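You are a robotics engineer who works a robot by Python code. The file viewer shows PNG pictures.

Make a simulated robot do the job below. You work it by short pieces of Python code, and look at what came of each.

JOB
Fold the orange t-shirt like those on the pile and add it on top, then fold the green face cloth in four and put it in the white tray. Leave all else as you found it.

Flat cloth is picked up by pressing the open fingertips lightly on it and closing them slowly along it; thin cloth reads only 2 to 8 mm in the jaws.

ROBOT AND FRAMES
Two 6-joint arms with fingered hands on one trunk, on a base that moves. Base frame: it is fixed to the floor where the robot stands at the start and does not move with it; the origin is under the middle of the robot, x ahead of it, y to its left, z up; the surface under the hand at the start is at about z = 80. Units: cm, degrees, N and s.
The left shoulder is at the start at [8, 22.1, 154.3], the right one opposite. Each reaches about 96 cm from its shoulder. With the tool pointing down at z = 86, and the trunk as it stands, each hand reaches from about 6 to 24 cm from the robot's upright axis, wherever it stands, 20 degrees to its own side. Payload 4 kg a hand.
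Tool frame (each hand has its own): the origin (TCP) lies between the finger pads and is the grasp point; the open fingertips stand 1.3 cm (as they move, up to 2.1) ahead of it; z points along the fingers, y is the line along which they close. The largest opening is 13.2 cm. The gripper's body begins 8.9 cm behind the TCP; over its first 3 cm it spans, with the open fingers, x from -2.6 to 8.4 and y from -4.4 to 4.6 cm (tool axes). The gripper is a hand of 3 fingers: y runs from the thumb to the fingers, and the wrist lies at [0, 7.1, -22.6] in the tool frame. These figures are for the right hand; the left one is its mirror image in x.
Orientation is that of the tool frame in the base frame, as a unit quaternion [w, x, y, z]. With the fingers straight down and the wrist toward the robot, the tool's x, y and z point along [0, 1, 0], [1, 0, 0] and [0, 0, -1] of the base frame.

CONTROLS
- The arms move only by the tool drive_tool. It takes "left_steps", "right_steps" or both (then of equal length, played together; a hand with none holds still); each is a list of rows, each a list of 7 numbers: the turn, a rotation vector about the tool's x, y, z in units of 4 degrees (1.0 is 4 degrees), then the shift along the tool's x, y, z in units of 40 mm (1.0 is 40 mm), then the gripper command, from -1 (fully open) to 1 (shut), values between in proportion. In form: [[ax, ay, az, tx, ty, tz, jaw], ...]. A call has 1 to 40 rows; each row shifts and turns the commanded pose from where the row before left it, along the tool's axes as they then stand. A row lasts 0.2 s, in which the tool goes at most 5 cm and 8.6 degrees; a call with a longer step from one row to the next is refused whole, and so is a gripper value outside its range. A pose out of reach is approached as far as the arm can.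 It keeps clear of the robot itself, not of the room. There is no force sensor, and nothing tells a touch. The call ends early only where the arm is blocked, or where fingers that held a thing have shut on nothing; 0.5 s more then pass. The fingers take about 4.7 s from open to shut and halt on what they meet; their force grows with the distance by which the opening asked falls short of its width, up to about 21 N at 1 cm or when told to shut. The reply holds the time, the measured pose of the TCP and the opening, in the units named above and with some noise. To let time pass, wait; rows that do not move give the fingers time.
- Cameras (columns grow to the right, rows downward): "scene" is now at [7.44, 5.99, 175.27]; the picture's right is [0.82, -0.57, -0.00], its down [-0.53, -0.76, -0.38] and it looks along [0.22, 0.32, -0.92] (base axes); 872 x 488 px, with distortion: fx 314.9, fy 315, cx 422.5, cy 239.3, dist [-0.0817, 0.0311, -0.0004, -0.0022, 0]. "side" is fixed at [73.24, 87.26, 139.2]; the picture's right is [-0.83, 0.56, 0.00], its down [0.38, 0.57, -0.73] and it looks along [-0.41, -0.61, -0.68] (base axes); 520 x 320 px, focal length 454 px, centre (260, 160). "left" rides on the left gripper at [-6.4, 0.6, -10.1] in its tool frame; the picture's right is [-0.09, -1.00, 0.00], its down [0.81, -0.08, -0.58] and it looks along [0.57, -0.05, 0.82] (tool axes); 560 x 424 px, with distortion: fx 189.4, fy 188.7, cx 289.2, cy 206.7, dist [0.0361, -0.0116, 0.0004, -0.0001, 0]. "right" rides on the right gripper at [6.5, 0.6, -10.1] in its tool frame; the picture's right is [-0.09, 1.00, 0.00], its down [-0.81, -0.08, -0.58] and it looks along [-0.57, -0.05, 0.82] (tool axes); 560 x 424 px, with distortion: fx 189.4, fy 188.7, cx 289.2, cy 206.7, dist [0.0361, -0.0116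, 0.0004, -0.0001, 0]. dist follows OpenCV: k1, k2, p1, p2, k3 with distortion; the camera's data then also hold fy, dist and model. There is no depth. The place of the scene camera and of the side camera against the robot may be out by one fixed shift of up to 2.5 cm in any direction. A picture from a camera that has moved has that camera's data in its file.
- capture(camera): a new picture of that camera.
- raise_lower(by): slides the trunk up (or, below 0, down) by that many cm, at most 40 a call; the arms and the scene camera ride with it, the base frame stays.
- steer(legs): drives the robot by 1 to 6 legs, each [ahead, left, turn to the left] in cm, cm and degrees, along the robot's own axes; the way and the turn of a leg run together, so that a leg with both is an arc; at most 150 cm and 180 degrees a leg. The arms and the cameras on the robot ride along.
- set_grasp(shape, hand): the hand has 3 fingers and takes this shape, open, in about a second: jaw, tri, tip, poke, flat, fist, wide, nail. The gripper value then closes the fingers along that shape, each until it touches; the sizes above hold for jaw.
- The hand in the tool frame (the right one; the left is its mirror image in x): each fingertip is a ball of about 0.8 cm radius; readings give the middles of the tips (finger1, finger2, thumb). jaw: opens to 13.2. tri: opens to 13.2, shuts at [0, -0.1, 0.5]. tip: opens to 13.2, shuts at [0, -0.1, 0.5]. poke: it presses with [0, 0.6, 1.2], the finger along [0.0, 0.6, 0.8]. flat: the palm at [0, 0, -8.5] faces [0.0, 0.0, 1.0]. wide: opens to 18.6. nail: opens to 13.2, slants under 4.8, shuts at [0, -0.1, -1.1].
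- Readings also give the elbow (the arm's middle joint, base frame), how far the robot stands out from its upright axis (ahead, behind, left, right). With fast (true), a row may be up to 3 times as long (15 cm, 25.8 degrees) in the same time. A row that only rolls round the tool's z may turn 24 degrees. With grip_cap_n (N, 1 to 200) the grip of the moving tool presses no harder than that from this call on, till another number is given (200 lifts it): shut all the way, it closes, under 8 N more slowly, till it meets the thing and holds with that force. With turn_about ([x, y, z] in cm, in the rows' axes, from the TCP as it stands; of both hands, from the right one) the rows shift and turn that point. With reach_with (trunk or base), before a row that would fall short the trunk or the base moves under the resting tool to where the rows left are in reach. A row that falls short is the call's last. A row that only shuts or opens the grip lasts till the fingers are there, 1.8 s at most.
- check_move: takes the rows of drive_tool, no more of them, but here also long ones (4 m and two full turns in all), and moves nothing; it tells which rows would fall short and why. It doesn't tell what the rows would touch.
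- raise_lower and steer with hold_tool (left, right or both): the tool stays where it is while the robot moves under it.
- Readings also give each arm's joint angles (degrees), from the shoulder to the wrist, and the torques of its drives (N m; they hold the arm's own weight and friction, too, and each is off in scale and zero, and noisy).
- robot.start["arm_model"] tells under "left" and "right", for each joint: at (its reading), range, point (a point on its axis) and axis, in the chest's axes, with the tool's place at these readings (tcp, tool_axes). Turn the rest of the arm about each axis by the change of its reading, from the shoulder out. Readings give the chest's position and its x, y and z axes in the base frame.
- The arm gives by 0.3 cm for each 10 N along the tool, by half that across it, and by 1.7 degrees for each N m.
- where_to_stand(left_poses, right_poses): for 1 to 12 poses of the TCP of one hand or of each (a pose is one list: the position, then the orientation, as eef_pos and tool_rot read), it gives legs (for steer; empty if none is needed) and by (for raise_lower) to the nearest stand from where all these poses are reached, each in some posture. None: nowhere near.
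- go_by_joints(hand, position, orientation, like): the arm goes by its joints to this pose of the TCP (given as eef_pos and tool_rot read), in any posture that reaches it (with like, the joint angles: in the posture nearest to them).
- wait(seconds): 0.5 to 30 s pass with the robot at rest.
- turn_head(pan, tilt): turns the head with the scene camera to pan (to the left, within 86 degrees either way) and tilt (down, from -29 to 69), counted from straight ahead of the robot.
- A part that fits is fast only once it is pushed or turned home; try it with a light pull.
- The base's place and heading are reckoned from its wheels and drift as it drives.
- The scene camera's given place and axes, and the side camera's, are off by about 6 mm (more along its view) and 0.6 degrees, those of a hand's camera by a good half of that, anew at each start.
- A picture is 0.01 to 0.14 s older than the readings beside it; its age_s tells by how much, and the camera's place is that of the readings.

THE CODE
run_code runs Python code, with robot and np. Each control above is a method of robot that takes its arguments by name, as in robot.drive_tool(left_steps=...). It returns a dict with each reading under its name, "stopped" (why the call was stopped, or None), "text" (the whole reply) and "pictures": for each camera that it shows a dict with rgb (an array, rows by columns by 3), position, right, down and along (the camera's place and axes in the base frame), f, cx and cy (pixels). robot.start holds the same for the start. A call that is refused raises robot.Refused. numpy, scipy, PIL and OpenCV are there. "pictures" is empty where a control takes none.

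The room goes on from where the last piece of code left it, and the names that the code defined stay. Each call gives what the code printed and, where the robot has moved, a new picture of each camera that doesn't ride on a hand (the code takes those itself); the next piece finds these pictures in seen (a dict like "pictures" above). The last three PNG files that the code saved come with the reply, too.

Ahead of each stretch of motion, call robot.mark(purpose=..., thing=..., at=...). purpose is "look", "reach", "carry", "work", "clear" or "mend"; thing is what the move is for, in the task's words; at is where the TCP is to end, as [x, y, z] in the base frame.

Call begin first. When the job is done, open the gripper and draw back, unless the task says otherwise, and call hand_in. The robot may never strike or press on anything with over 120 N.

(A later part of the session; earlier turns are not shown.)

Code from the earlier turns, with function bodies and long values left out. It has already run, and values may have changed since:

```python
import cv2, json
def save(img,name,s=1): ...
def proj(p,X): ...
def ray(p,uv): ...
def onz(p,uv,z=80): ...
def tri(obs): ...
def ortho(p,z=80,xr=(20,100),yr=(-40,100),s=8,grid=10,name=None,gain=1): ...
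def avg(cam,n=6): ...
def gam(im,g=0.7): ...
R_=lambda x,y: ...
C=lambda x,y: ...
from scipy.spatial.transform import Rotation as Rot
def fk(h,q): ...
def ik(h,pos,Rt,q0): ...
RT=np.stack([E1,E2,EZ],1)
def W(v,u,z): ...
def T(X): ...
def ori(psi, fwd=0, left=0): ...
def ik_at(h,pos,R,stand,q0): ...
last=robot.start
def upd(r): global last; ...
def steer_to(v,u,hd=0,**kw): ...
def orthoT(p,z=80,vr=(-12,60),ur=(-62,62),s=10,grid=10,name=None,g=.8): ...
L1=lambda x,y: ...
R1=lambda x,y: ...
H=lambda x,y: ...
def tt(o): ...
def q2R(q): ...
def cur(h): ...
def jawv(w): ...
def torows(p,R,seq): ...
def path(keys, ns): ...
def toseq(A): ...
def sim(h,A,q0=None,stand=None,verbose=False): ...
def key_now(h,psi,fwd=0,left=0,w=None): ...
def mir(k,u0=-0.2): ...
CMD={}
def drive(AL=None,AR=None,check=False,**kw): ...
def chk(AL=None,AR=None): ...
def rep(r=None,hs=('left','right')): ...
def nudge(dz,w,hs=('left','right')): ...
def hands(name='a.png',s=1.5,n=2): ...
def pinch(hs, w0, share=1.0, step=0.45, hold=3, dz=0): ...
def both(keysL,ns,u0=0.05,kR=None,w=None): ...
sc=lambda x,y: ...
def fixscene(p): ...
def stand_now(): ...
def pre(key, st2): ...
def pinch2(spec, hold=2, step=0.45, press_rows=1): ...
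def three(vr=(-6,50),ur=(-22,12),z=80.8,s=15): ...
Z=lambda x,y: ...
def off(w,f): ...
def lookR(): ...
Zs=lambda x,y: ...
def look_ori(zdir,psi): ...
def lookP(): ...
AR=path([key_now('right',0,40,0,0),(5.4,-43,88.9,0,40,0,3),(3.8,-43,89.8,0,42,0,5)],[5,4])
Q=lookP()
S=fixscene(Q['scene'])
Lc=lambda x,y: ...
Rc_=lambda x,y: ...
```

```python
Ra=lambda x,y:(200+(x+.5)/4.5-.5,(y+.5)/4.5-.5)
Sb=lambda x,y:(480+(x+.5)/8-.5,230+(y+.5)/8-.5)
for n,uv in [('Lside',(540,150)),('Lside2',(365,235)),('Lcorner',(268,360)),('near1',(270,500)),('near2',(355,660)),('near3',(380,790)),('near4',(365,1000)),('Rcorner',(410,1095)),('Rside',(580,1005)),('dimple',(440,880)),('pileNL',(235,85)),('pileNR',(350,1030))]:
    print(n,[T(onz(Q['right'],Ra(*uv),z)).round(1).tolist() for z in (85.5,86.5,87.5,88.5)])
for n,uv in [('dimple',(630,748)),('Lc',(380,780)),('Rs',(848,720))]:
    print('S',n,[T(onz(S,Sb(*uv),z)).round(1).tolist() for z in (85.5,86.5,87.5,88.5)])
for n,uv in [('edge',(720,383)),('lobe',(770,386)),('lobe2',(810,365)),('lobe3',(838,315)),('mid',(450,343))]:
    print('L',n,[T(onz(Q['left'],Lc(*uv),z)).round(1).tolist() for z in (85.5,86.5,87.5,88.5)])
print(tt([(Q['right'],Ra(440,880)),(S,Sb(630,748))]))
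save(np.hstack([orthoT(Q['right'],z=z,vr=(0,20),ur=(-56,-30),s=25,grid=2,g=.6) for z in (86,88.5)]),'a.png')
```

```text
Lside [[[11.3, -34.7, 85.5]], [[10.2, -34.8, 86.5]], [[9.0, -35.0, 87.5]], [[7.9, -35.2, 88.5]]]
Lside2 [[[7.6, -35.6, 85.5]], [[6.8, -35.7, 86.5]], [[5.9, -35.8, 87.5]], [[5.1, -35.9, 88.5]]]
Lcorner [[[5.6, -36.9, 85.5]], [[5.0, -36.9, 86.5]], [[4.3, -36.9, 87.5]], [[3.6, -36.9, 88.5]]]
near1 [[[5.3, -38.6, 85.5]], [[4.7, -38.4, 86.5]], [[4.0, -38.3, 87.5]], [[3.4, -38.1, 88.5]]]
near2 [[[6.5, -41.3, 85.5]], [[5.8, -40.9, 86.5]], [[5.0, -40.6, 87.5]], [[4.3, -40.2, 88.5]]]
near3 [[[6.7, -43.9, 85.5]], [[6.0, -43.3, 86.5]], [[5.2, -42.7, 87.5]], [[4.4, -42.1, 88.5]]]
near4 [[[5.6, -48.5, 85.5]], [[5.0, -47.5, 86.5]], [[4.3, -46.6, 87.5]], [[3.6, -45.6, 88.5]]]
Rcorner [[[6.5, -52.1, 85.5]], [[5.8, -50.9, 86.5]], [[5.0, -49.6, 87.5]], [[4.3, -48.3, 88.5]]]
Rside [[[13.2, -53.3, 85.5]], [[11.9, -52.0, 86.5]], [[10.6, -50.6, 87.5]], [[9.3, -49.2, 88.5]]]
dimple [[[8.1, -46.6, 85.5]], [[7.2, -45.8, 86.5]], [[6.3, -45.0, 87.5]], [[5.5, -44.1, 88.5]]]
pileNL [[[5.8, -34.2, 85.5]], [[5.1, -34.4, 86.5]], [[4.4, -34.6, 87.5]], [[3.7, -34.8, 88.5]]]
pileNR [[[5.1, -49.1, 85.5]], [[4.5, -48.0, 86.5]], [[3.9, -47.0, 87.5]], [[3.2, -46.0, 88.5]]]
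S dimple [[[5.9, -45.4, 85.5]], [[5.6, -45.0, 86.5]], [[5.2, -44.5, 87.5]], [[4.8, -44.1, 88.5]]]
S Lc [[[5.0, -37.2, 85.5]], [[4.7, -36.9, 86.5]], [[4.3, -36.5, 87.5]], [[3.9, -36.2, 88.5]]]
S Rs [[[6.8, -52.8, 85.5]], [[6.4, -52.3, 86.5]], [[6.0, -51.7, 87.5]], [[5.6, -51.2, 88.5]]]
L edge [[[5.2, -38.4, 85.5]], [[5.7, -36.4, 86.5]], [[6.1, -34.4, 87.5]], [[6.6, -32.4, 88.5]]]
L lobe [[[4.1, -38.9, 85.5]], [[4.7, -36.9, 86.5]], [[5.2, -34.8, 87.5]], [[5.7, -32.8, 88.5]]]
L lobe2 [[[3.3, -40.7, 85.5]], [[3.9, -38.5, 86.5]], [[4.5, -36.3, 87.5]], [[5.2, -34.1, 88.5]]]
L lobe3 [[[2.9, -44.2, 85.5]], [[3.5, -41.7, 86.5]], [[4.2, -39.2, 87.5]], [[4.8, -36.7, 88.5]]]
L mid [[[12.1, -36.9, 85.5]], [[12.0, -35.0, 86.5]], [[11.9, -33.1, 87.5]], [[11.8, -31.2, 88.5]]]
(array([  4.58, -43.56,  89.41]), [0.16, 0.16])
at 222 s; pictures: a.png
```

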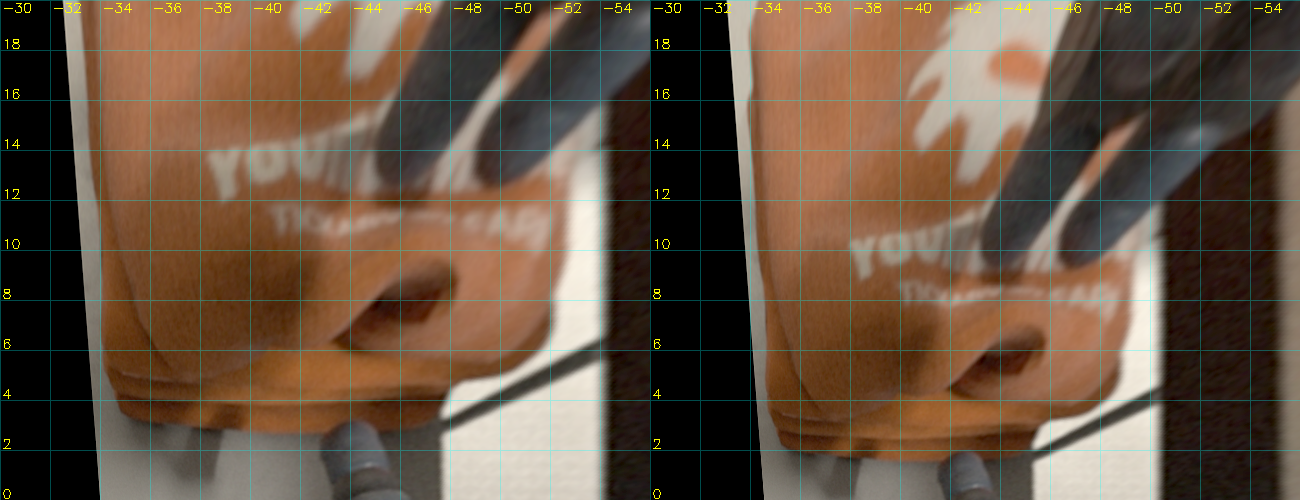

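```python
def unori(y,z):
    z=np.array(z,float);z/=np.linalg.norm(z);y=np.array(y,float);y-=z*(y@z);y/=np.linalg.norm(y)
    ax=np.cross([0,0,-1],z);an=np.arctan2(np.linalg.norm(ax),-z[2]);rv=ax/np.linalg.norm(ax)*an
    y0=Rot.from_rotvec(rv).inv().apply(y)
    return (float(np.degrees(np.arctan2(y0[1],y0[0]))),float(-np.degrees(rv[1])),float(np.degrees(rv[0])))
def axes(k): return RT.T@ori(*k[3:6])
def tipsof(k,h):
    R=axes(k);p=np.array(k[:3]);w=k[6]/2+.8
    return np.array([p+R@[1.2,w,.5],p+R@[-1.2,w,.5],p+R@[0,-w-.1,.4]]).round(1)
def bodypts(k,h):
    s=1 if h=='right' else -1
    g=np.array([[s*x,y,z] for x in np.linspace(-2.8,8.6,7) for y in np.linspace(-4.5,4.6,5) for z in (-8.9,-10.5,-12,-14)]+[[x,y,z] for x in(-2.8,2.8) for y in (-k[6]/2-3.5,0,k[6]/2+3.5) for z in (-8,-6,-4)]+[[x,7.1+y,-22.6+z] for x in (-5,0,5) for y in (-5,0,5) for z in(-5,0,5)])
    return np.array(k[:3])+g@axes(k).T
from scipy.spatial.distance import cdist
def gap(AL,AR): return np.array([cdist(bodypts(a,'left'),bodypts(b,'right')).min() for a,b in zip(AL,AR)]).round(1)
oL=unori((.85,.03,.53),(.3,-.85,-.43));print(oL)
Rr=Rot.from_rotvec([np.radians(28),0,0]); oL2=unori(Rr.apply((.85,.03,.53)),Rr.apply((.3,-.85,-.43)));print(oL2)
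kL=(6.2,-37.7,87.8,*oL,5); kR=(5.8,-48.8,87.9,0,40,0,5)
print(tipsof(kL,'left'),tipsof(kR,'right'))
kL0=key_now('left',30,45,-52.5,3.3)
AL=path([kL0,(5.5,-28,90,*oL,5),(4.4,-34.5,89.3,*oL,5),kL],[6,4,4])
AR=path([key_now('right',0,42,0,5),(3.8,-47.5,89.7,0,41,0,5),(4.2,-48.8,89.3,0,40,0,5),kR],[6,4,4])
chk(AL,AR); print(gap(AL,AR))
o=sim('left',AL,verbose=True);o2=sim('right',AR)
BL=path([kL[:6]+(0,),(6.2,-35.6,88.3,*oL2,0)],[6]);BR=path([kR[:6]+(0,),(5.8,-49.9,88.3,0,40,0,0)],[6]);print(gap(BL,BR))
sim('left',BL,q0=o[-1][0],verbose=True);
print(bodypts(kR,'right').min(0),bodypts(kL,'left').min(0))
```

```text
(-16.48471744153927, 21.465862435695644, -60.81994356780434)
(-21.705483108599097, 18.59779930479727, -34.01120170208964)
[[  9.7 -37.4  88.5]
 [  8.6 -38.7  90.2]
 [  3.4 -38.1  85.8]] [[  8.6 -47.6  89.6]
 [  8.6 -50.   89.6]
 [  3.5 -48.8  85.4]]
left n 14 max turn 10.4 max shift 2.9
right n 14 max turn 0.4 max shift 1.0
every row is in reach
[15.8 15.4 15.3 15.1 14.4 13.4 12.1 10.8  9.5  8.4  7.5  6.7  6.   5.4]
[ 13.3 -20.5  88.6  17.9  38.9 -54.7   3.7] [-18.  -5.   0.  99.  61. -84.  10.] 0.0 elb [-26.  10. 101.] wr [ 7. -0. 99.]
[ 11.1 -22.   89.1   6.9  33.3 -56.6   4.1] [-20.  -4.   0. 101.  56. -89.   8.] 0.0 elb [-25.  10. 101.] wr [  7.  -2. 101.]
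[  9.1 -23.4  89.5  -2.5  28.5 -58.3   4.5] [-23.  -4.   0. 103.  53. -92.   5.] 0.0 elb [-25.  10. 101.] wr [  6.  -4. 102.]
[  7.4 -24.9  89.8  -9.9  24.8 -59.6   4.8] [-26.  -4.   0. 104.  50. -94.   3.] 0.0 elb [-25.  10. 101.] wr [  6.  -5. 103.]
[  6.2 -26.5  89.9 -14.8  22.3 -60.5   4.9] [-29.  -3.   0. 104.  49. -94.   2.] 0.0 elb [-25.   9. 101.] wr [  5.  -7. 103.]
[  5.5 -28.   90.  -16.5  21.5 -60.8   5. ] [-31.  -3.   0. 104.  48. -93.   2.] 0.0 elb [-25.   9. 101.] wr [  5.  -9. 103.]
[  5.1 -29.7  89.9 -16.5  21.5 -60.8   5. ] [-34.  -2.   0. 103.  47. -91.   4.] 0.0 elb [-24.   9. 101.] wr [  4. -10. 103.]
[  4.7 -31.5  89.8 -16.5  21.5 -60.8   5. ] [-36.  -1.   0. 101.  47. -89.   5.] 0.0 elb [-24.   8. 101.] wr [  4. -12. 103.]
[  4.5 -33.2  89.5 -16.5  21.5 -60.8   5. ] [-39.   0.   0.  99.  46. -87.   6.] 0.0 elb [-23.   8. 101.] wr [  4. -14. 103.]
[  4.4 -34.5  89.3 -16.5  21.5 -60.8   5. ] [-40.   2.   0.  98.  46. -85.   7.] 0.0 elb [-23.   7. 101.] wr [  4. -15. 103.]
[  4.5 -35.5  89.  -16.5  21.5 -60.8   5. ] [-41.   3.   0.  96.  46. -84.   7.] 0.0 elb [-22.   7. 101.] wr [  4. -16. 102.]
[  4.9 -36.4  88.7 -16.5  21.5 -60.8   5. ] [-42.   4.   0.  94.  46. -83.   7.] 0.0 elb [-21.   6. 101.] wr [  4. -17. 102.]
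[  5.5 -37.2  88.3 -16.5  21.5 -60.8   5. ] [-42.   5.   0.  91.  46. -82.   7.] 0.0 elb [-21.   5. 101.] wr [  5. -18. 102.]
[  6.2 -37.7  87.8 -16.5  21.5 -60.8   5. ] [-42.   7.   0.  89.  46. -82.   6.] 0.0 elb [-20.   5. 102.] wr [  5. -18. 101.]
left max err 0.0 max step 6.0 qmin [-42.  -5.   0.  89.  46. -94.   2.] qmax [-18.   7.   0. 104.  61. -82.  10.]
right max err 0.0 max step 1.9 qmin [  27.  -22.    0.  126.   -0. -113.  -35.] qmax [  35.  -15.    0.  134.    1. -110.  -26.]
[5.3 4.8 4.4 4.  3.6 3.2]
[  6.2 -37.4  87.9 -17.4  21.  -56.4   0. ] [-43.   8.   0.  91.  42. -85.  10.] 0.0 elb [-20.   4. 102.] wr [  5. -19. 103.]
[  6.2 -37.   88.  -18.2  20.5 -51.9   0. ] [-44.   9.   0.  92.  38. -89.  14.] 0.0 elb [-19.   4. 102.] wr [  5. -20. 104.]
[  6.2 -36.7  88.  -19.1  20.  -47.4   0. ] [-45.  10.   0.  92.  35. -93.  17.] 0.0 elb [-19.   3. 102.] wr [  5. -21. 106.]
[  6.2 -36.3  88.1 -20.   19.6 -42.9   0. ] [-46.  12.   0.  93.  32. -97.  20.] 0.0 elb [-18.   2. 102.] wr [  5. -22. 107.]
[  6.2 -36.   88.2 -20.8  19.1 -38.5   0. ] [ -47.   13.    0.   92.   29. -101.   23.] 0.0 elb [-18.   1. 103.] wr [  5. -23. 108.]
[  6.2 -35.6  88.3 -21.7  18.6 -34.    0. ] [ -48.   15.    0.   92.   26. -105.   25.] 0.0 elb [-17.   0. 103.] wr [  5. -25. 109.]
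left max err 0.0 max step 4.3 qmin [ -48.    8.    0.   91.   26. -105.   10.] qmax [-43.  15.   0.  93.  42. -85.  25.]
[-10.33 -53.8   87.11] [ -5.58 -35.95  84.3 ]
at 222 s; pictures: scene, side
```

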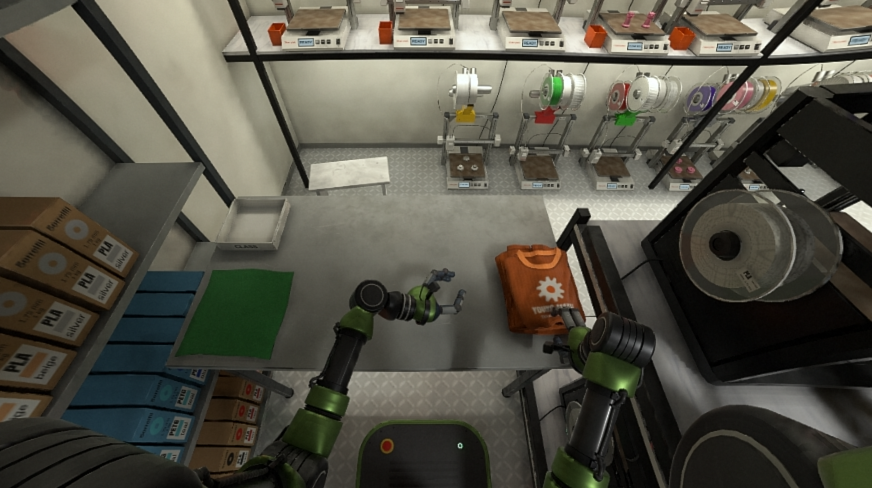

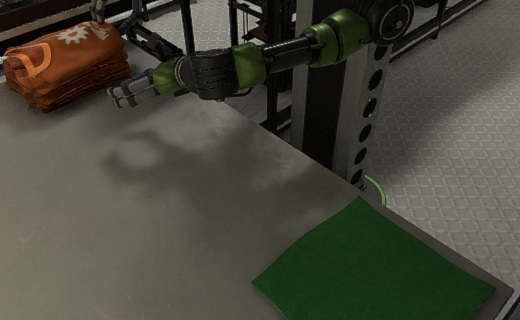

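```python
AL=path([kL0,(5.5,-28,90,*oL,5),(4.4,-34.5,89.3,*oL,5),kL],[8,4,4])
AR=path([key_now('right',0,42,0,5),(3.8,-47.5,89.7,0,41,0,5),(4.2,-48.8,89.3,0,40,0,5),kR],[8,4,4])
robot.mark(purpose='mend',thing='orange t-shirt',at=W(*kL[:3]).tolist())
r=drive(AL[:12],AR[:12])
P=hands('a.png',1.7,3)
```

```text
left at [  4.47 -34.51  89.28] err [ 0.07 -0.01 -0.02] ang 0.3 w 4.8 tips [[-1.14, 3.25, 0.59], [1.18, 3.22, 0.6], [0.0, -3.42, 0.4]] tq [0.96, 10.32, 0.87, 6.27, 0.77, 0.26, -0.14]
right at [  4.21 -48.84  89.27] err [ 0.01 -0.04 -0.03] ang 0.5 w 4.96 tips [[1.24, 3.19, 0.56], [-1.26, 3.19, 0.5], [-0.01, -3.41, 0.42]] tq [0.54, 5.29, -0.29, 6.07, -0.06, -0.31, 0.12]
at 225 s; pictures: scene, side, a.png
```

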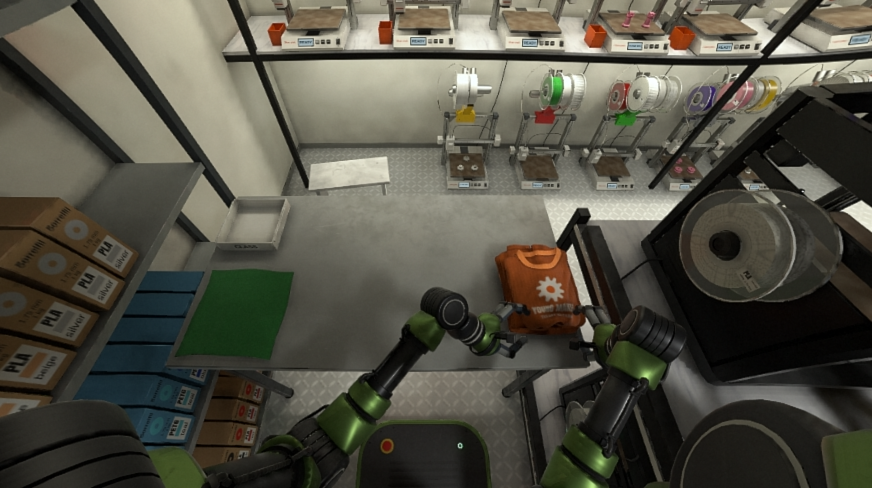

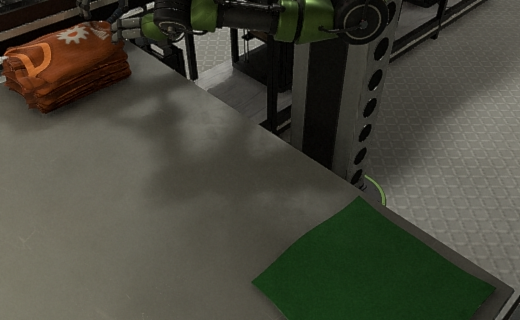

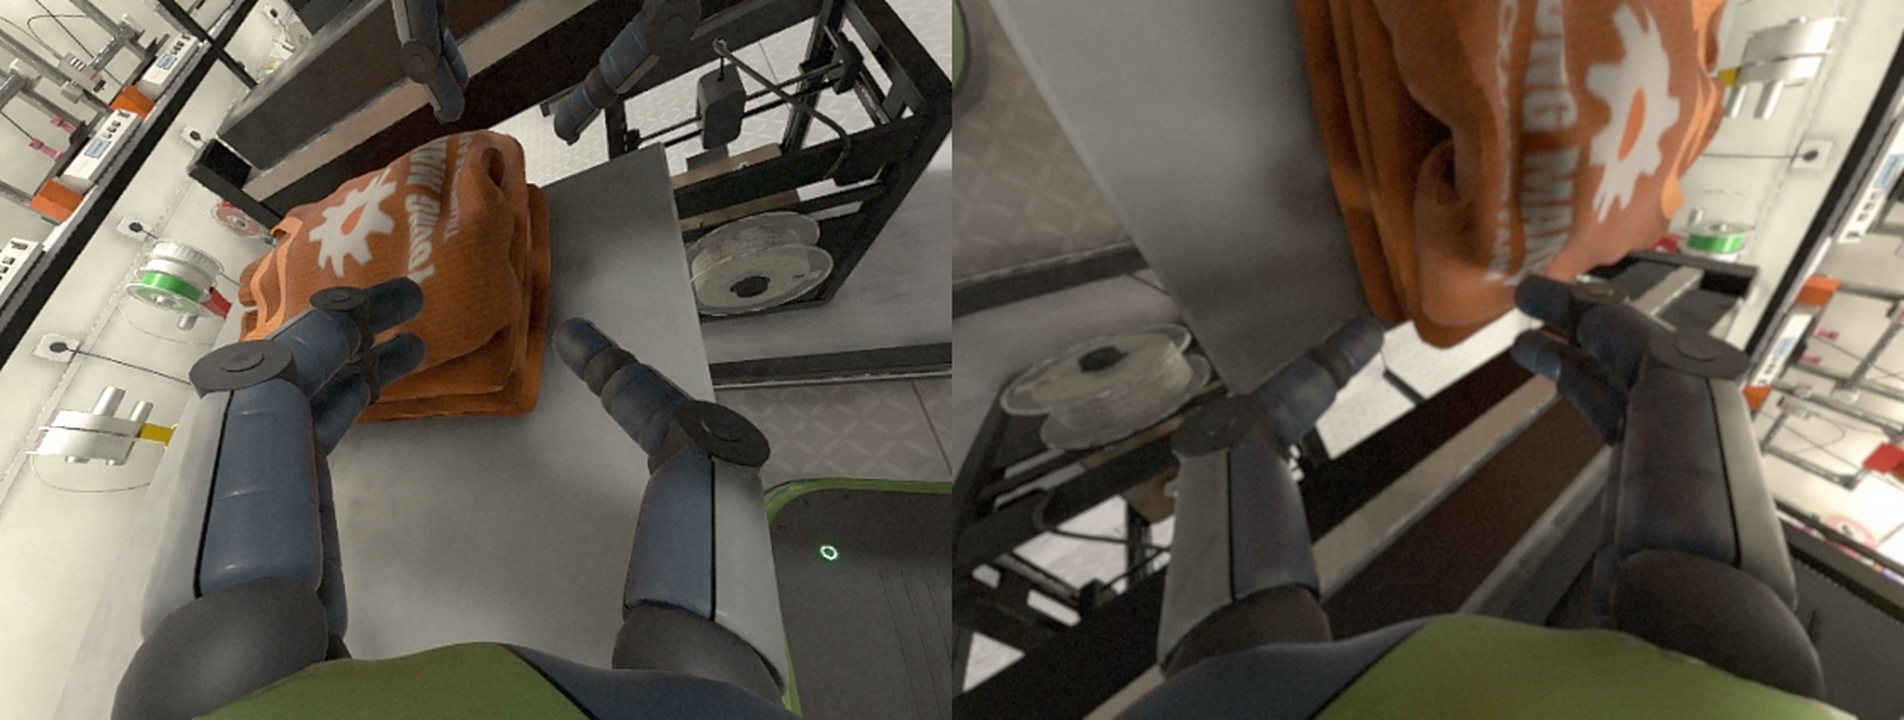

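```python
def overlay(p,pts,crop,s=4,g=.65):
    x0,x1,y0,y1=crop
    im=cv2.resize(gam(p['rgb'][y0:y1,x0:x1],g),None,fx=s,fy=s,interpolation=cv2.INTER_CUBIC)
    for q in pts:
        X=W(*q[:3]); uv=proj(p,X[None])[0]; d=np.linalg.norm(X-p['position'])
        cv2.circle(im,(int((uv[0]-x0+.5)*s),int((uv[1]-y0+.5)*s)),max(2,int(.8*p['f']/d*s)) if len(q)==3 else 3,(0,255,0),1)
    return im
pts=[*tipsof(kL,'left'),*tipsof(kR,'right'),(*kL[:3],0),(*kR[:3],0)]
save(np.hstack([overlay(P['left'],pts,(130,360,40,270)),overlay(P['right'],pts,(190,420,0,230))]),'a.png')
A17=lambda x,y:((x+.5)/1.7-.5,(y+.5)/1.7-.5)
for n,l,r_ in [('Rcorner',(505,133),(1440-952,345)),('dimple',(497,178),(1455-952,180)),('gear',(352,221),(1634-952,125))]:
    print(n,tt([(P['left'],A17(*l)),(P['right'],A17(*r_))]))
print('Rcorner',tt([(Q['right'],Ra(410,1095)),(P['right'],A17(1440-952,345))]))
```

```text
Rcorner (array([  6.56, -51.97,  85.94]), [0.19, 0.19])
dimple (array([  5.42, -43.91,  88.78]), [0.14, 0.14])
gear (array([ 14.33, -43.33,  89.96]), [0.0, 0.0])
Rcorner (array([  6.66, -52.27,  85.42]), [0.04, 0.04])
at 225 s; pictures: a.png
```

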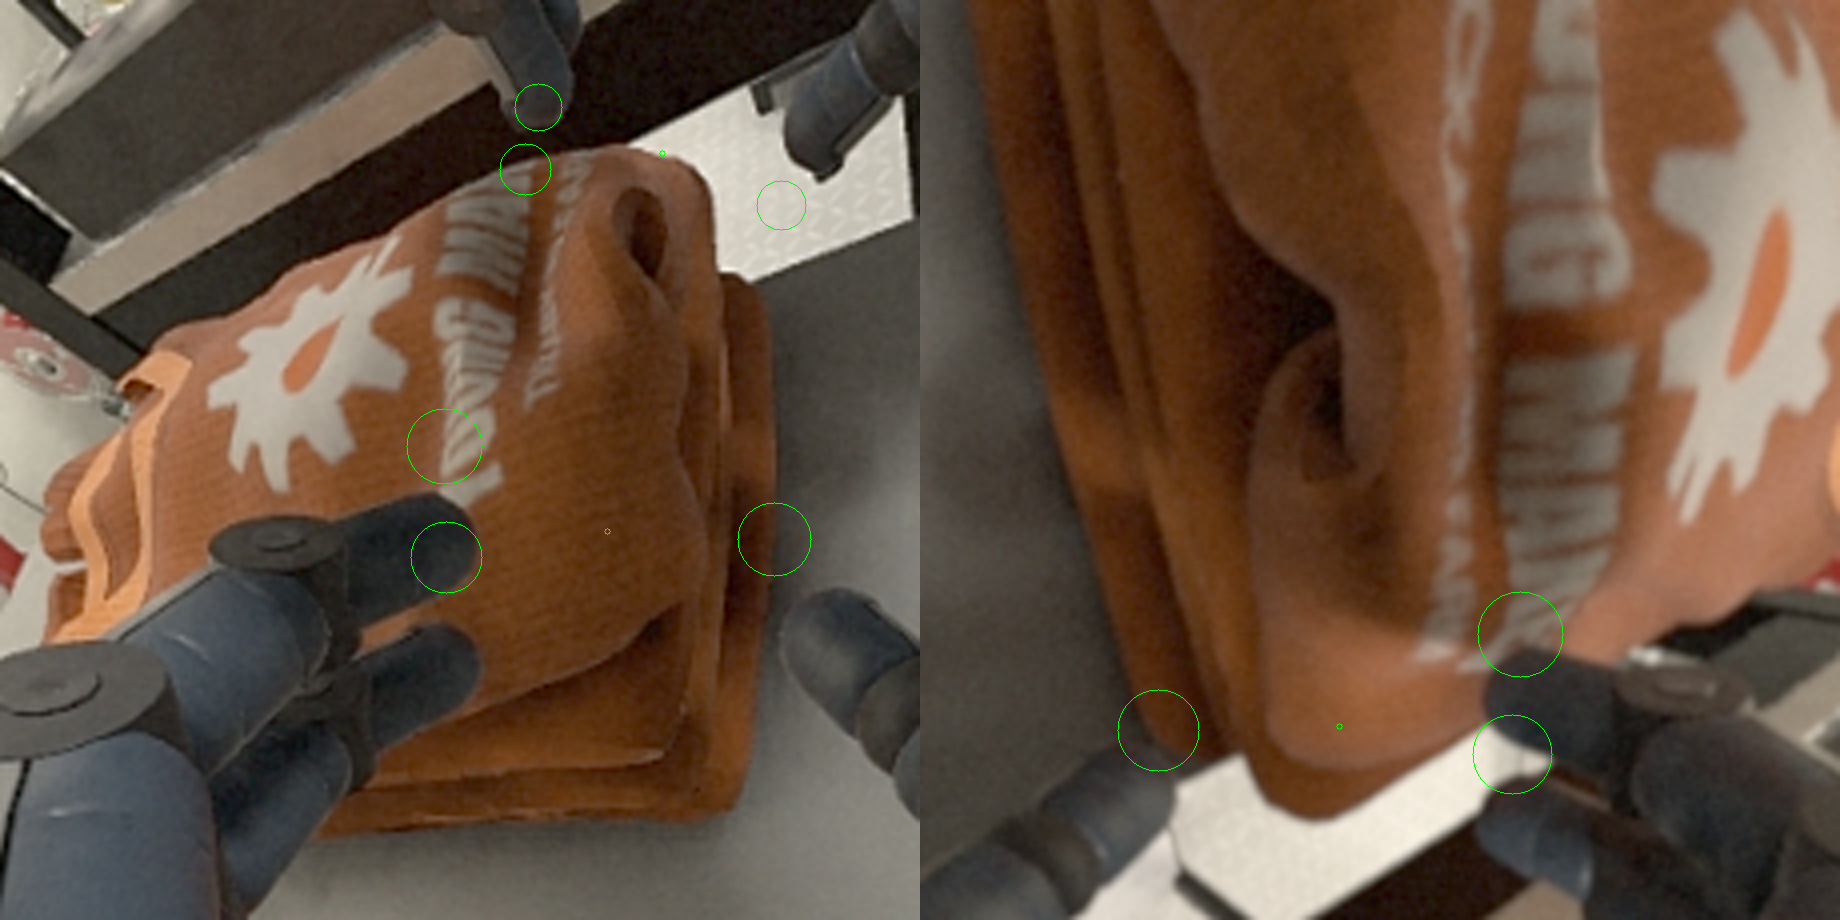

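```python
kL=(6.2,-37.8,87.8,*oL,5); kR=(5.9,-48.2,87.8,0,40,0,5)
AL=path([tuple(AL[11]),kL,kL[:6]+(0,),kL[:6]+(0,)],[4,10,2])
AR=path([tuple(AR[11]),kR,kR[:6]+(0,),kR[:6]+(0,)],[4,10,2])
print(gap(AL,AR))
r=drive(AL,AR)
P=hands('a.png',1.7,3)
```

```text
[7.2 6.1 5.1 4.8 4.8 4.8 4.8 4.8 4.8 4.8 4.8 4.8 4.8 4.8 4.8 4.8]
left at [  6.24 -37.83  87.97] err [ 0.04 -0.03  0.17] ang 0.2 w 1.44 tips [[-1.15, 1.2, 0.35], [1.2, 1.58, 0.37], [-0.08, -0.85, 0.09]] tq [-0.22, 8.82, 0.86, 4.33, 0.44, -0.6, 0.05]
right at [  5.9  -48.15  87.87] err [0.   0.05 0.07] ang 0.2 w 1.25 tips [[1.18, 1.14, 0.37], [-1.23, 1.07, 0.38], [-0.02, -0.86, 0.13]] tq [1.26, 4.39, -0.32, 5.63, -0.23, -0.59, 0.07]
at 229 s; pictures: scene, side, a.png
```

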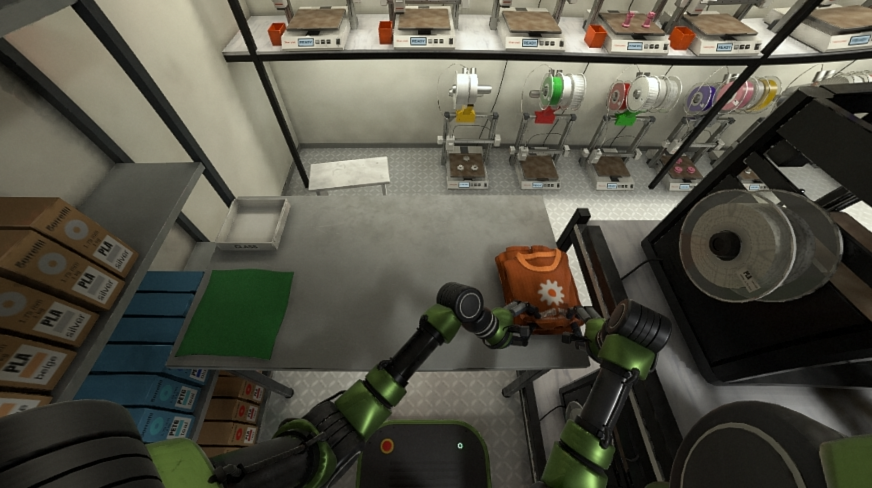

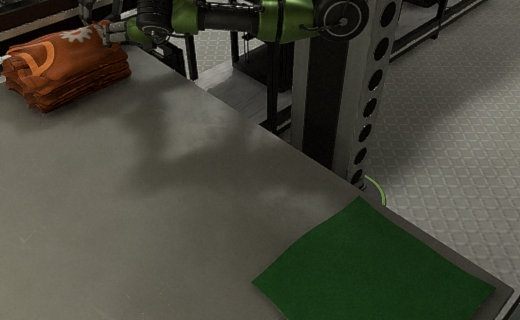

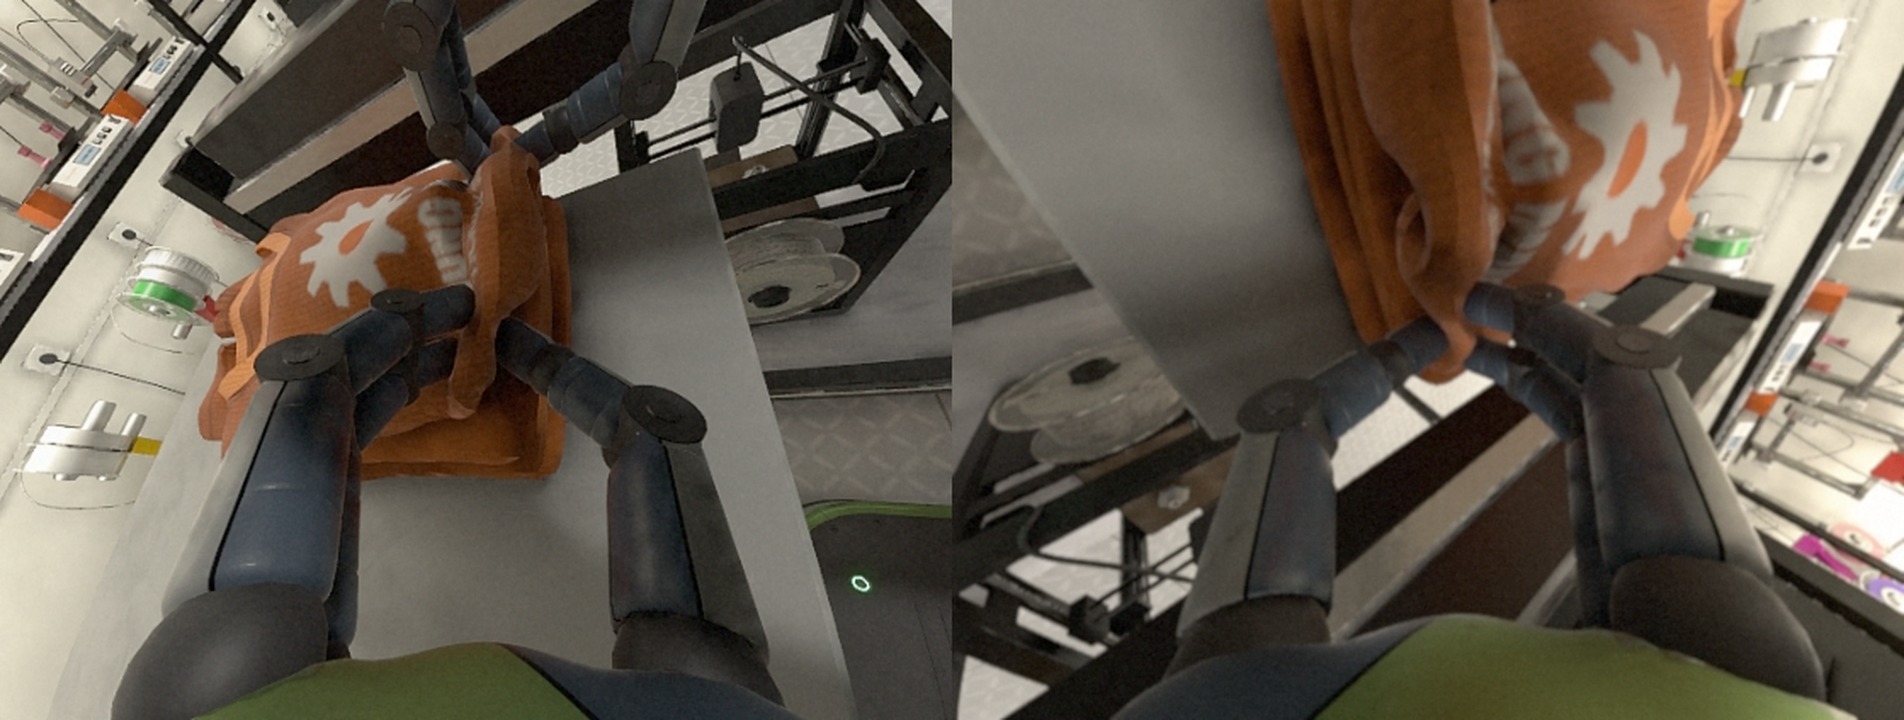

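```python
BL=path([kL[:6]+(0,),(5.7,-35.9,89.8,-20,20,-40,0)],[7]);BR=path([kR[:6]+(0,),(5.6,-49.7,89.8,0,42,-3,0)],[7]);print(gap(BL,BR))
chk(BL,BR)
```

```text
[4.7 4.5 4.2 4.  3.7 3.5 3.2]
left n 7 max turn 3.2 max shift 0.4
right n 7 max turn 0.5 max shift 0.4
every row is in reach
at 229 s; pictures: scene, side
```

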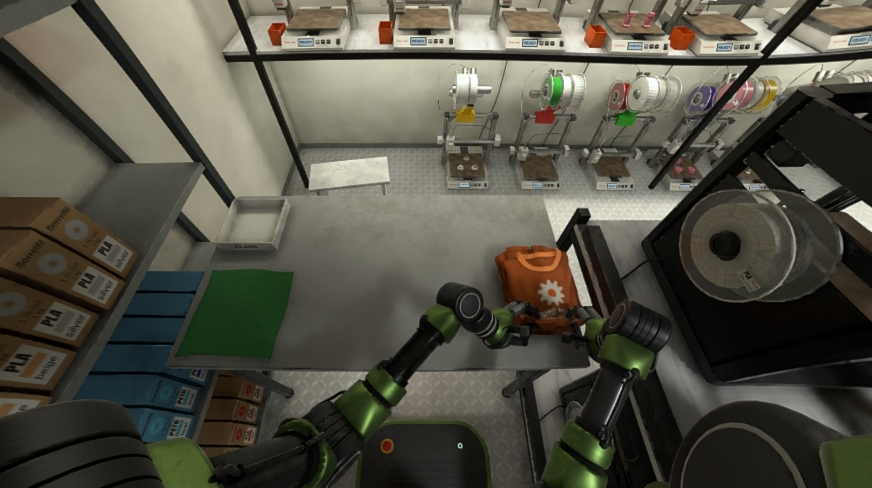

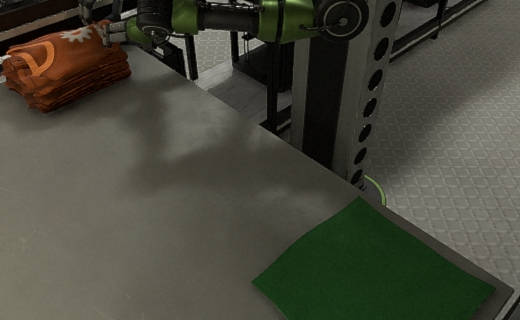

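```python
robot.mark(purpose='mend',thing='orange t-shirt',at=W(5.7,-35.9,89.8).tolist())
r=drive(BL,BR)
P=hands('a.png',1.7,3)
sc=avg('scene',3);sd=avg('side',3)
save(np.hstack([cv2.resize(gam(sc['rgb'][230:350,480:600],.7),None,fx=7,fy=7,interpolation=cv2.INTER_CUBIC),cv2.resize(gam(sd['rgb'][0:120,0:150],.6),None,fx=7,fy=7,interpolation=cv2.INTER_CUBIC)]),'b.png')
```

```text
left at [  5.63 -35.99  89.62] err [-0.07 -0.09 -0.18] ang 0.2 w 1.34 tips [[-1.15, 1.2, 0.35], [1.11, 1.37, 0.41], [-0.08, -0.85, 0.09]] tq [1.51, 11.77, 0.68, 5.79, 0.04, -0.44, 0.15]
right at [  5.56 -49.72  89.69] err [-0.04 -0.02 -0.11] ang 0.5 w 1.22 tips [[1.24, 1.19, 0.38], [-1.23, 1.07, 0.38], [-0.02, -0.86, 0.13]] tq [2.1, 5.88, -0.22, 6.53, -0.76, 0.13, 0.45]
at 232 s; pictures: scene, side, a.png, b.png
```

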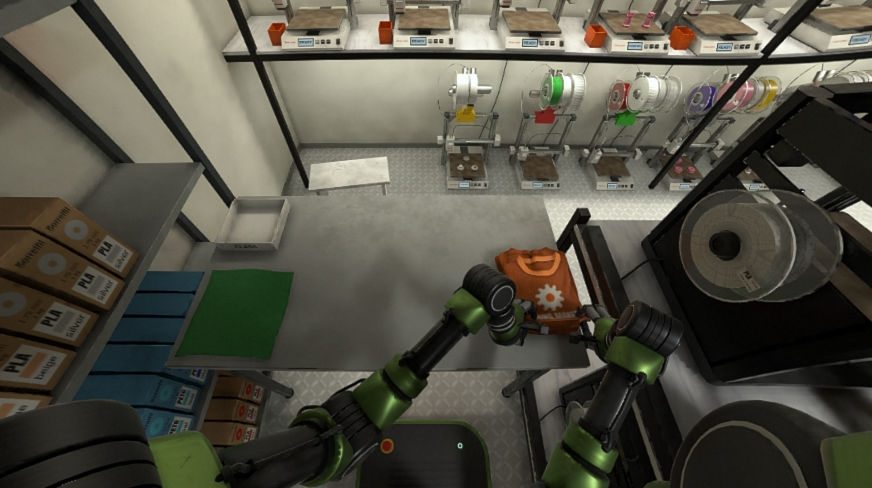

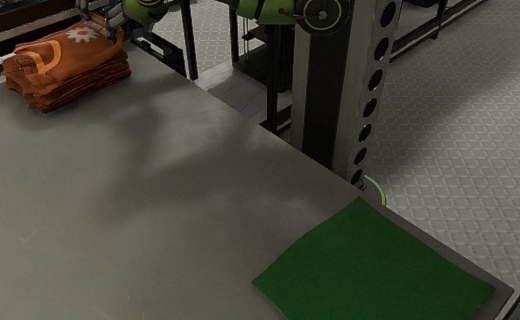

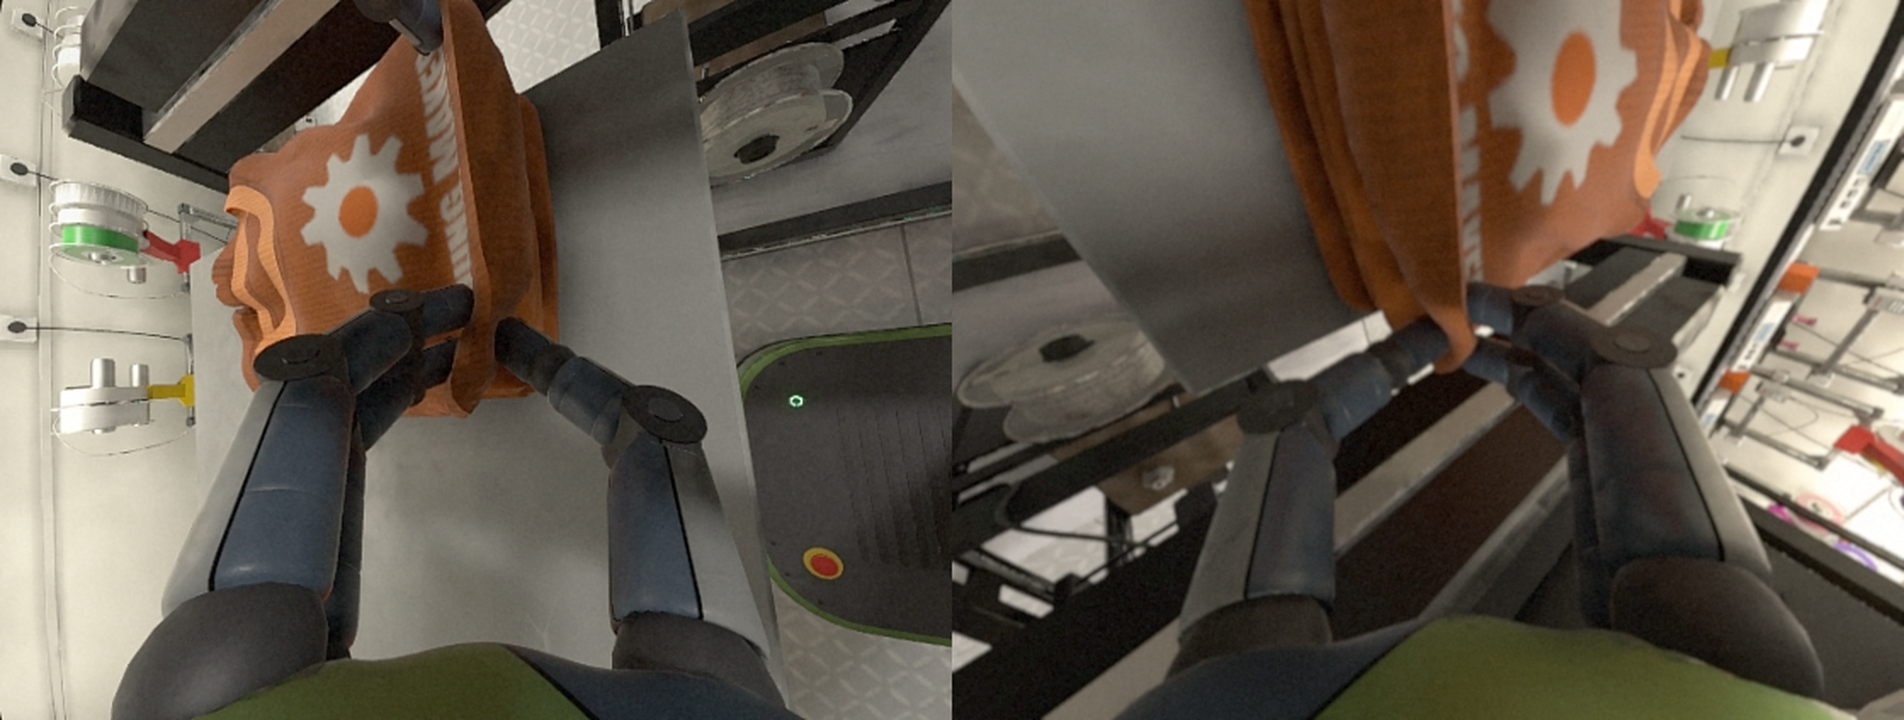

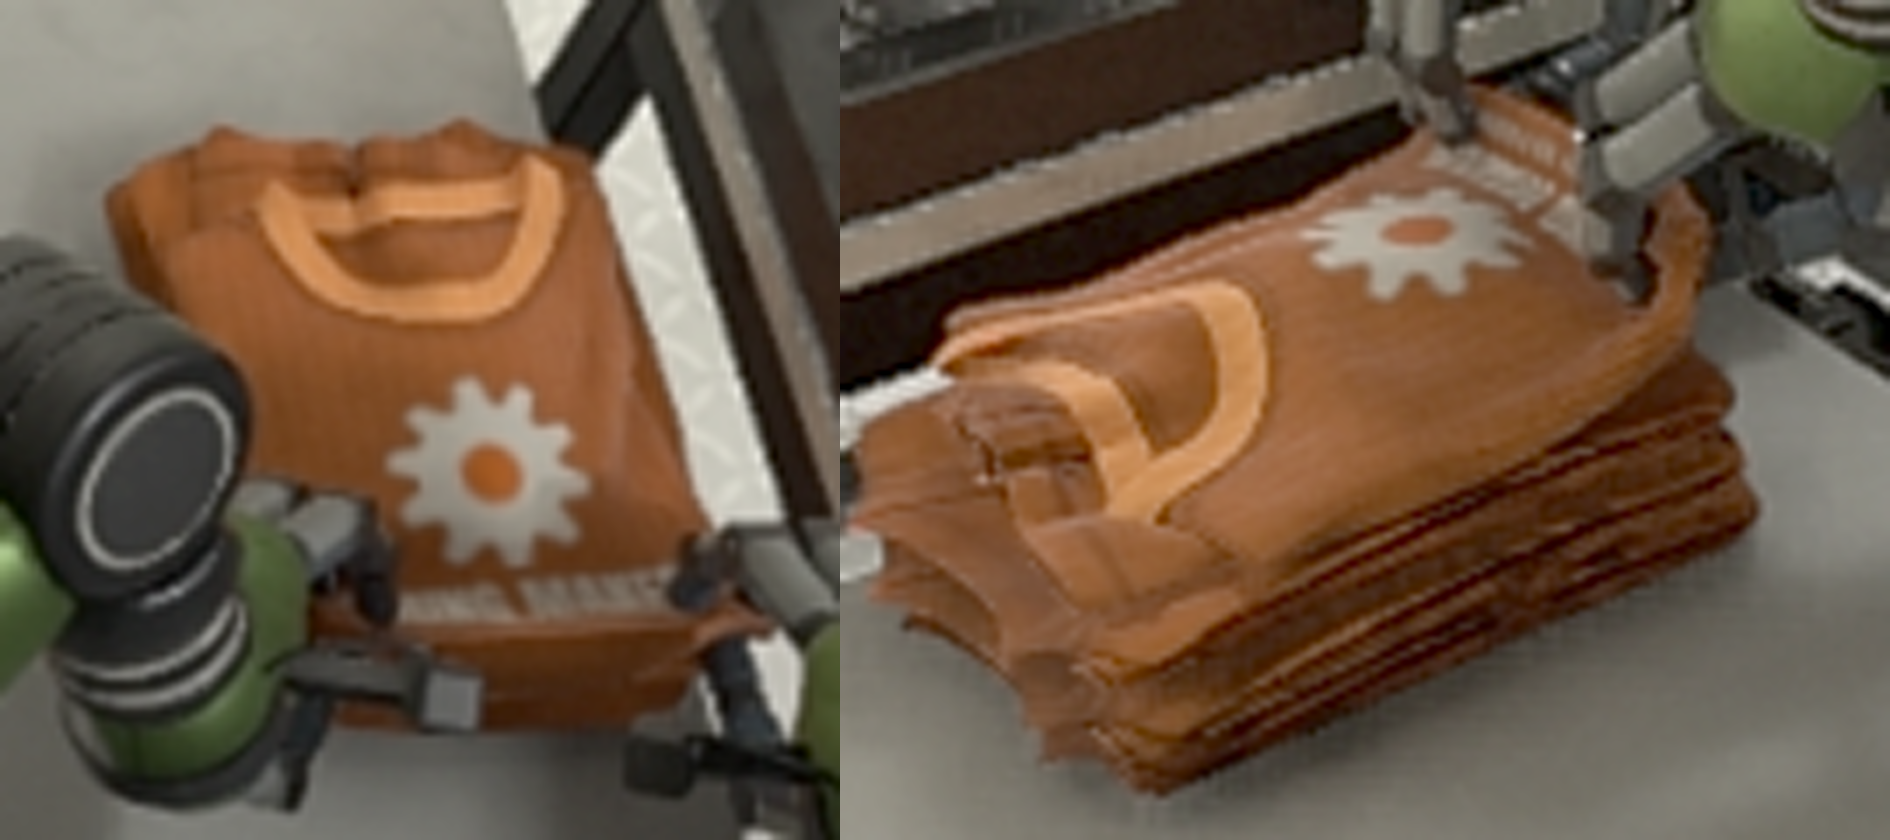

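```python
print('gear',tt([(P['left'],A17(358,211)),(P['right'],A17(1572-952,78))]))
print('collarR',tt([(P['left'],A17(230,205)),(P['right'],A17(1645-952,195))]))
save(np.hstack([orthoT(fixscene(sc),z=87,vr=(-2,38),ur=(-58,-28),s=20,grid=2,g=.7),orthoT(P['left'],z=87,vr=(-2,38),ur=(-58,-28),s=20,grid=2,g=.7),orthoT(sd,z=87,vr=(-2,38),ur=(-58,-28),s=20,grid=2,g=.6)]),'a.png')
```

```text
gear (array([ 11.96, -42.71,  89.68]), [0.04, 0.04])
collarR (array([ 30.22, -50.28,  86.44]), [0.03, 0.03])
at 232 s; pictures: a.png
```

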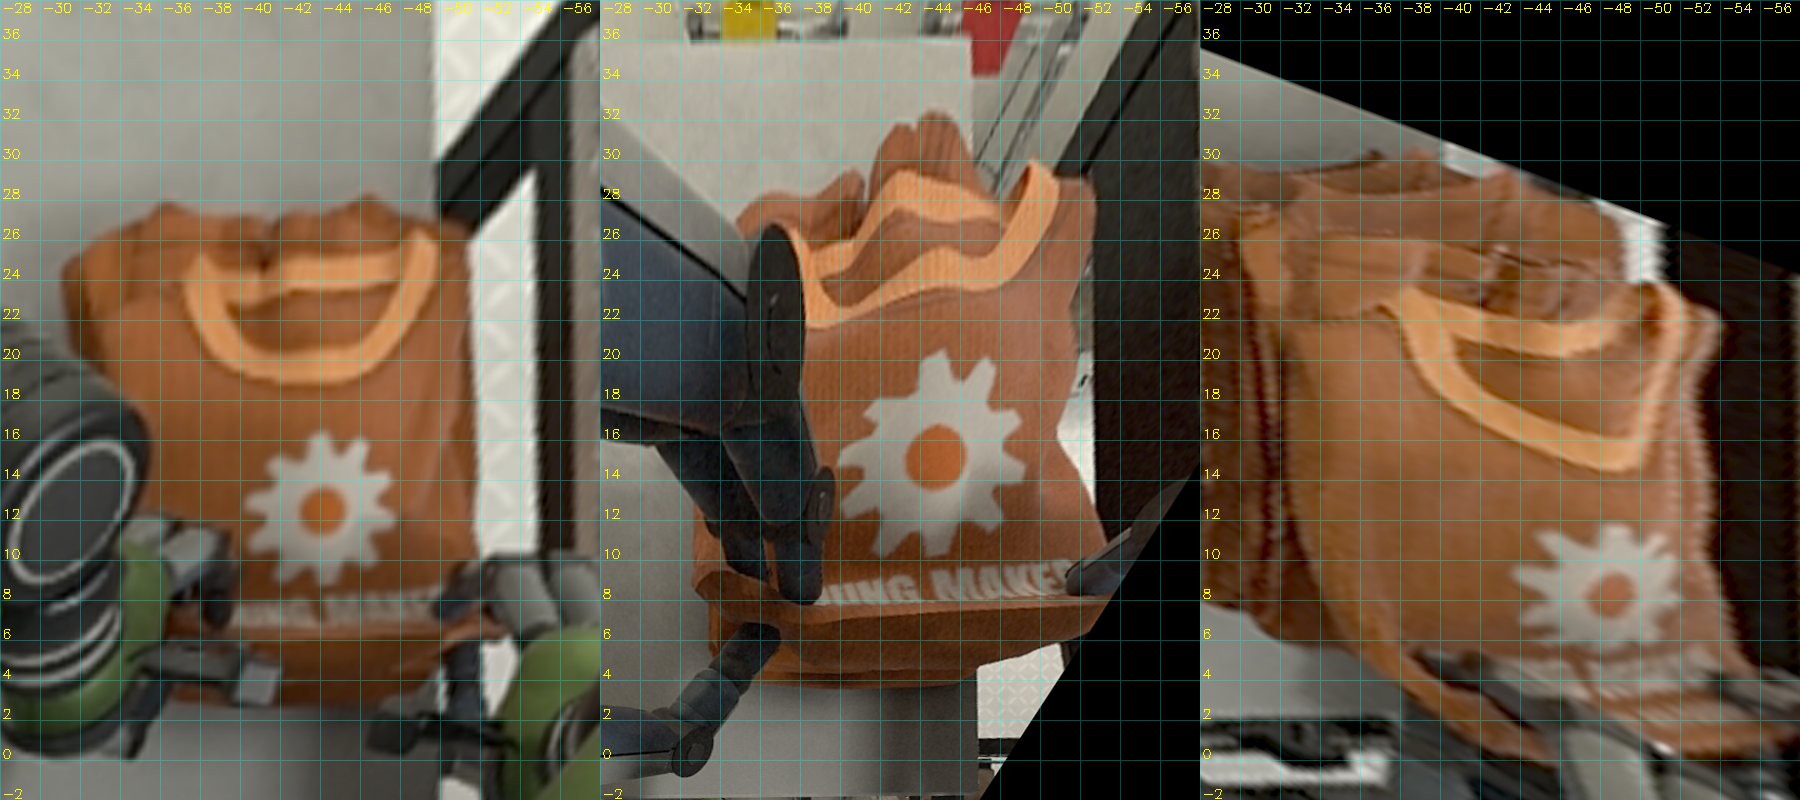

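```python
CL=path([tuple(BL[-1]),(7.4,-36.1,89.0,-20,24,-40,0),(8.1,-36.2,87.9,-20,28,-40,0)],[5,4]);CR=path([tuple(BR[-1]),(7.3,-49.8,89.0,0,46,-3,0),(8.0,-49.9,87.9,0,50,-3,0)],[5,4]);print(gap(CL,CR))
print(tipsof(CL[-1],'left'),tipsof(CR[-1],'right'))
o=sim('left',CL);o2=sim('right',CR,verbose=True)
def ok(AL=None,AR=None):
    a={}
    for h,A in (('left',AL),('right',AR)):
        if A is None: continue
        p,R=CMD.get(h) or cur(h); a[h+'_steps']=torows(p,R,toseq(A)); r_=np.array(a[h+'_steps'])
        mt=(np.linalg.norm(r_[:,:3],axis=1)*4).max(); ms=(np.linalg.norm(r_[:,3:6],axis=1)*4).max()
        if mt>8.55 or ms>4.95: print(h,'step too long',mt,ms); return False
    t=robot.check_move(**a)['text']
    if 'every row is in reach' in t and 'short' not in t: return True
    print(t); return False
if ok(CL,CR):
    robot.mark(purpose='carry',thing='orange t-shirt',at=W(8.1,-36.2,87.9).tolist())
    r=drive(CL,CR)
    P=hands('a.png',1.7,3)
    sc=avg('scene',3);sd=avg('side',3)
    save(np.hstack([cv2.resize(gam(sc['rgb'][230:350,480:600],.7),None,fx=7,fy=7,interpolation=cv2.INTER_CUBIC),cv2.resize(gam(sd['rgb'][0:120,0:150],.6),None,fx=7,fy=7,interpolation=cv2.INTER_CUBIC)]),'b.png')
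```

```text
[3.2 3.2 3.1 3.1 3.1 3.1 3.  3.  3. ]
[[  9.5 -35.7  87.5]
 [  8.4 -37.5  88.6]
 [  7.6 -36.3  87.1]] [[  8.9 -48.7  88.1]
 [  8.9 -51.1  88.2]
 [  7.7 -49.9  87. ]]
left max err 0.0 max step 1.3 qmin [ -48.   11.    0.   94.   23. -101.   22.] qmax [-47.  12.   0.  96.  29. -93.  24.]
[  6.  -49.7  89.7   0.   42.7  -3.    0. ] [  33.  -16.    0.  129.   -1. -109.  -33.] 0.0 elb [-32. -30. 101.] wr [ -4. -49. 111.]
[  6.4 -49.7  89.5   0.   43.5  -3.    0. ] [  33.  -16.    0.  128.   -1. -108.  -32.] 0.0 elb [-32. -30. 101.] wr [ -4. -49. 111.]
[  6.7 -49.8  89.4   0.   44.3  -3.    0. ] [  33.  -16.    0.  128.   -0. -107.  -32.] 0.0 elb [-32. -30. 101.] wr [ -4. -49. 110.]
[  7.  -49.8  89.2   0.   45.1  -3.    0. ] [  33.  -16.    0.  127.    0. -106.  -32.] 0.0 elb [-32. -30. 101.] wr [ -4. -49. 110.]
[  7.3 -49.8  89.    0.   46.   -3.    0. ] [  33.  -16.    0.  127.    1. -104.  -32.] 0.0 elb [-32. -30. 101.] wr [ -4. -49. 110.]
[  7.5 -49.8  88.8   0.   46.9  -3.    0. ] [  34.  -16.    0.  126.    1. -103.  -32.] 0.0 elb [-32. -30. 101.] wr [ -4. -49. 109.]
[  7.7 -49.8  88.5   0.   47.9  -3.    0. ] [  34.  -17.    0.  126.    2. -101.  -32.] 0.0 elb [-32. -30. 101.] wr [ -4. -49. 109.]
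[  7.9 -49.9  88.2   0.   48.9  -3.    0. ] [ 34. -17.   0. 125.   3. -99. -32.] 0.0 elb [-32. -30. 101.] wr [ -4. -49. 108.]
[  8.  -49.9  87.9   0.   50.   -3.    0. ] [ 34. -18.   0. 125.   3. -97. -33.] 0.0 elb [-33. -30. 101.] wr [ -5. -49. 108.]
right max err 0.0 max step 1.9 qmin [  33.  -18.    0.  125.   -1. -109.  -33.] qmax [ 34. -16.   0. 129.   3. -97. -32.]
left at [  7.99 -36.22  88.26] err [-0.11 -0.02  0.36] ang 0.2 w 1.38 tips [[-1.15, 1.2, 0.35], [1.11, 1.37, 0.41], [-0.08, -0.85, 0.09]] tq [2.0, 9.45, 0.92, 4.53, -0.65, -0.3, 0.36]
right at [  7.96 -49.9   88.06] err [-0.04 -0.    0.16] ang 0.3 w 1.22 tips [[1.24, 1.19, 0.38], [-1.23, 1.07, 0.38], [0.0, -0.65, 0.06]] tq [2.01, 5.02, -0.32, 5.47, -0.43, 0.1, 0.31]
at 234 s; pictures: scene, side, a.png, b.png
```

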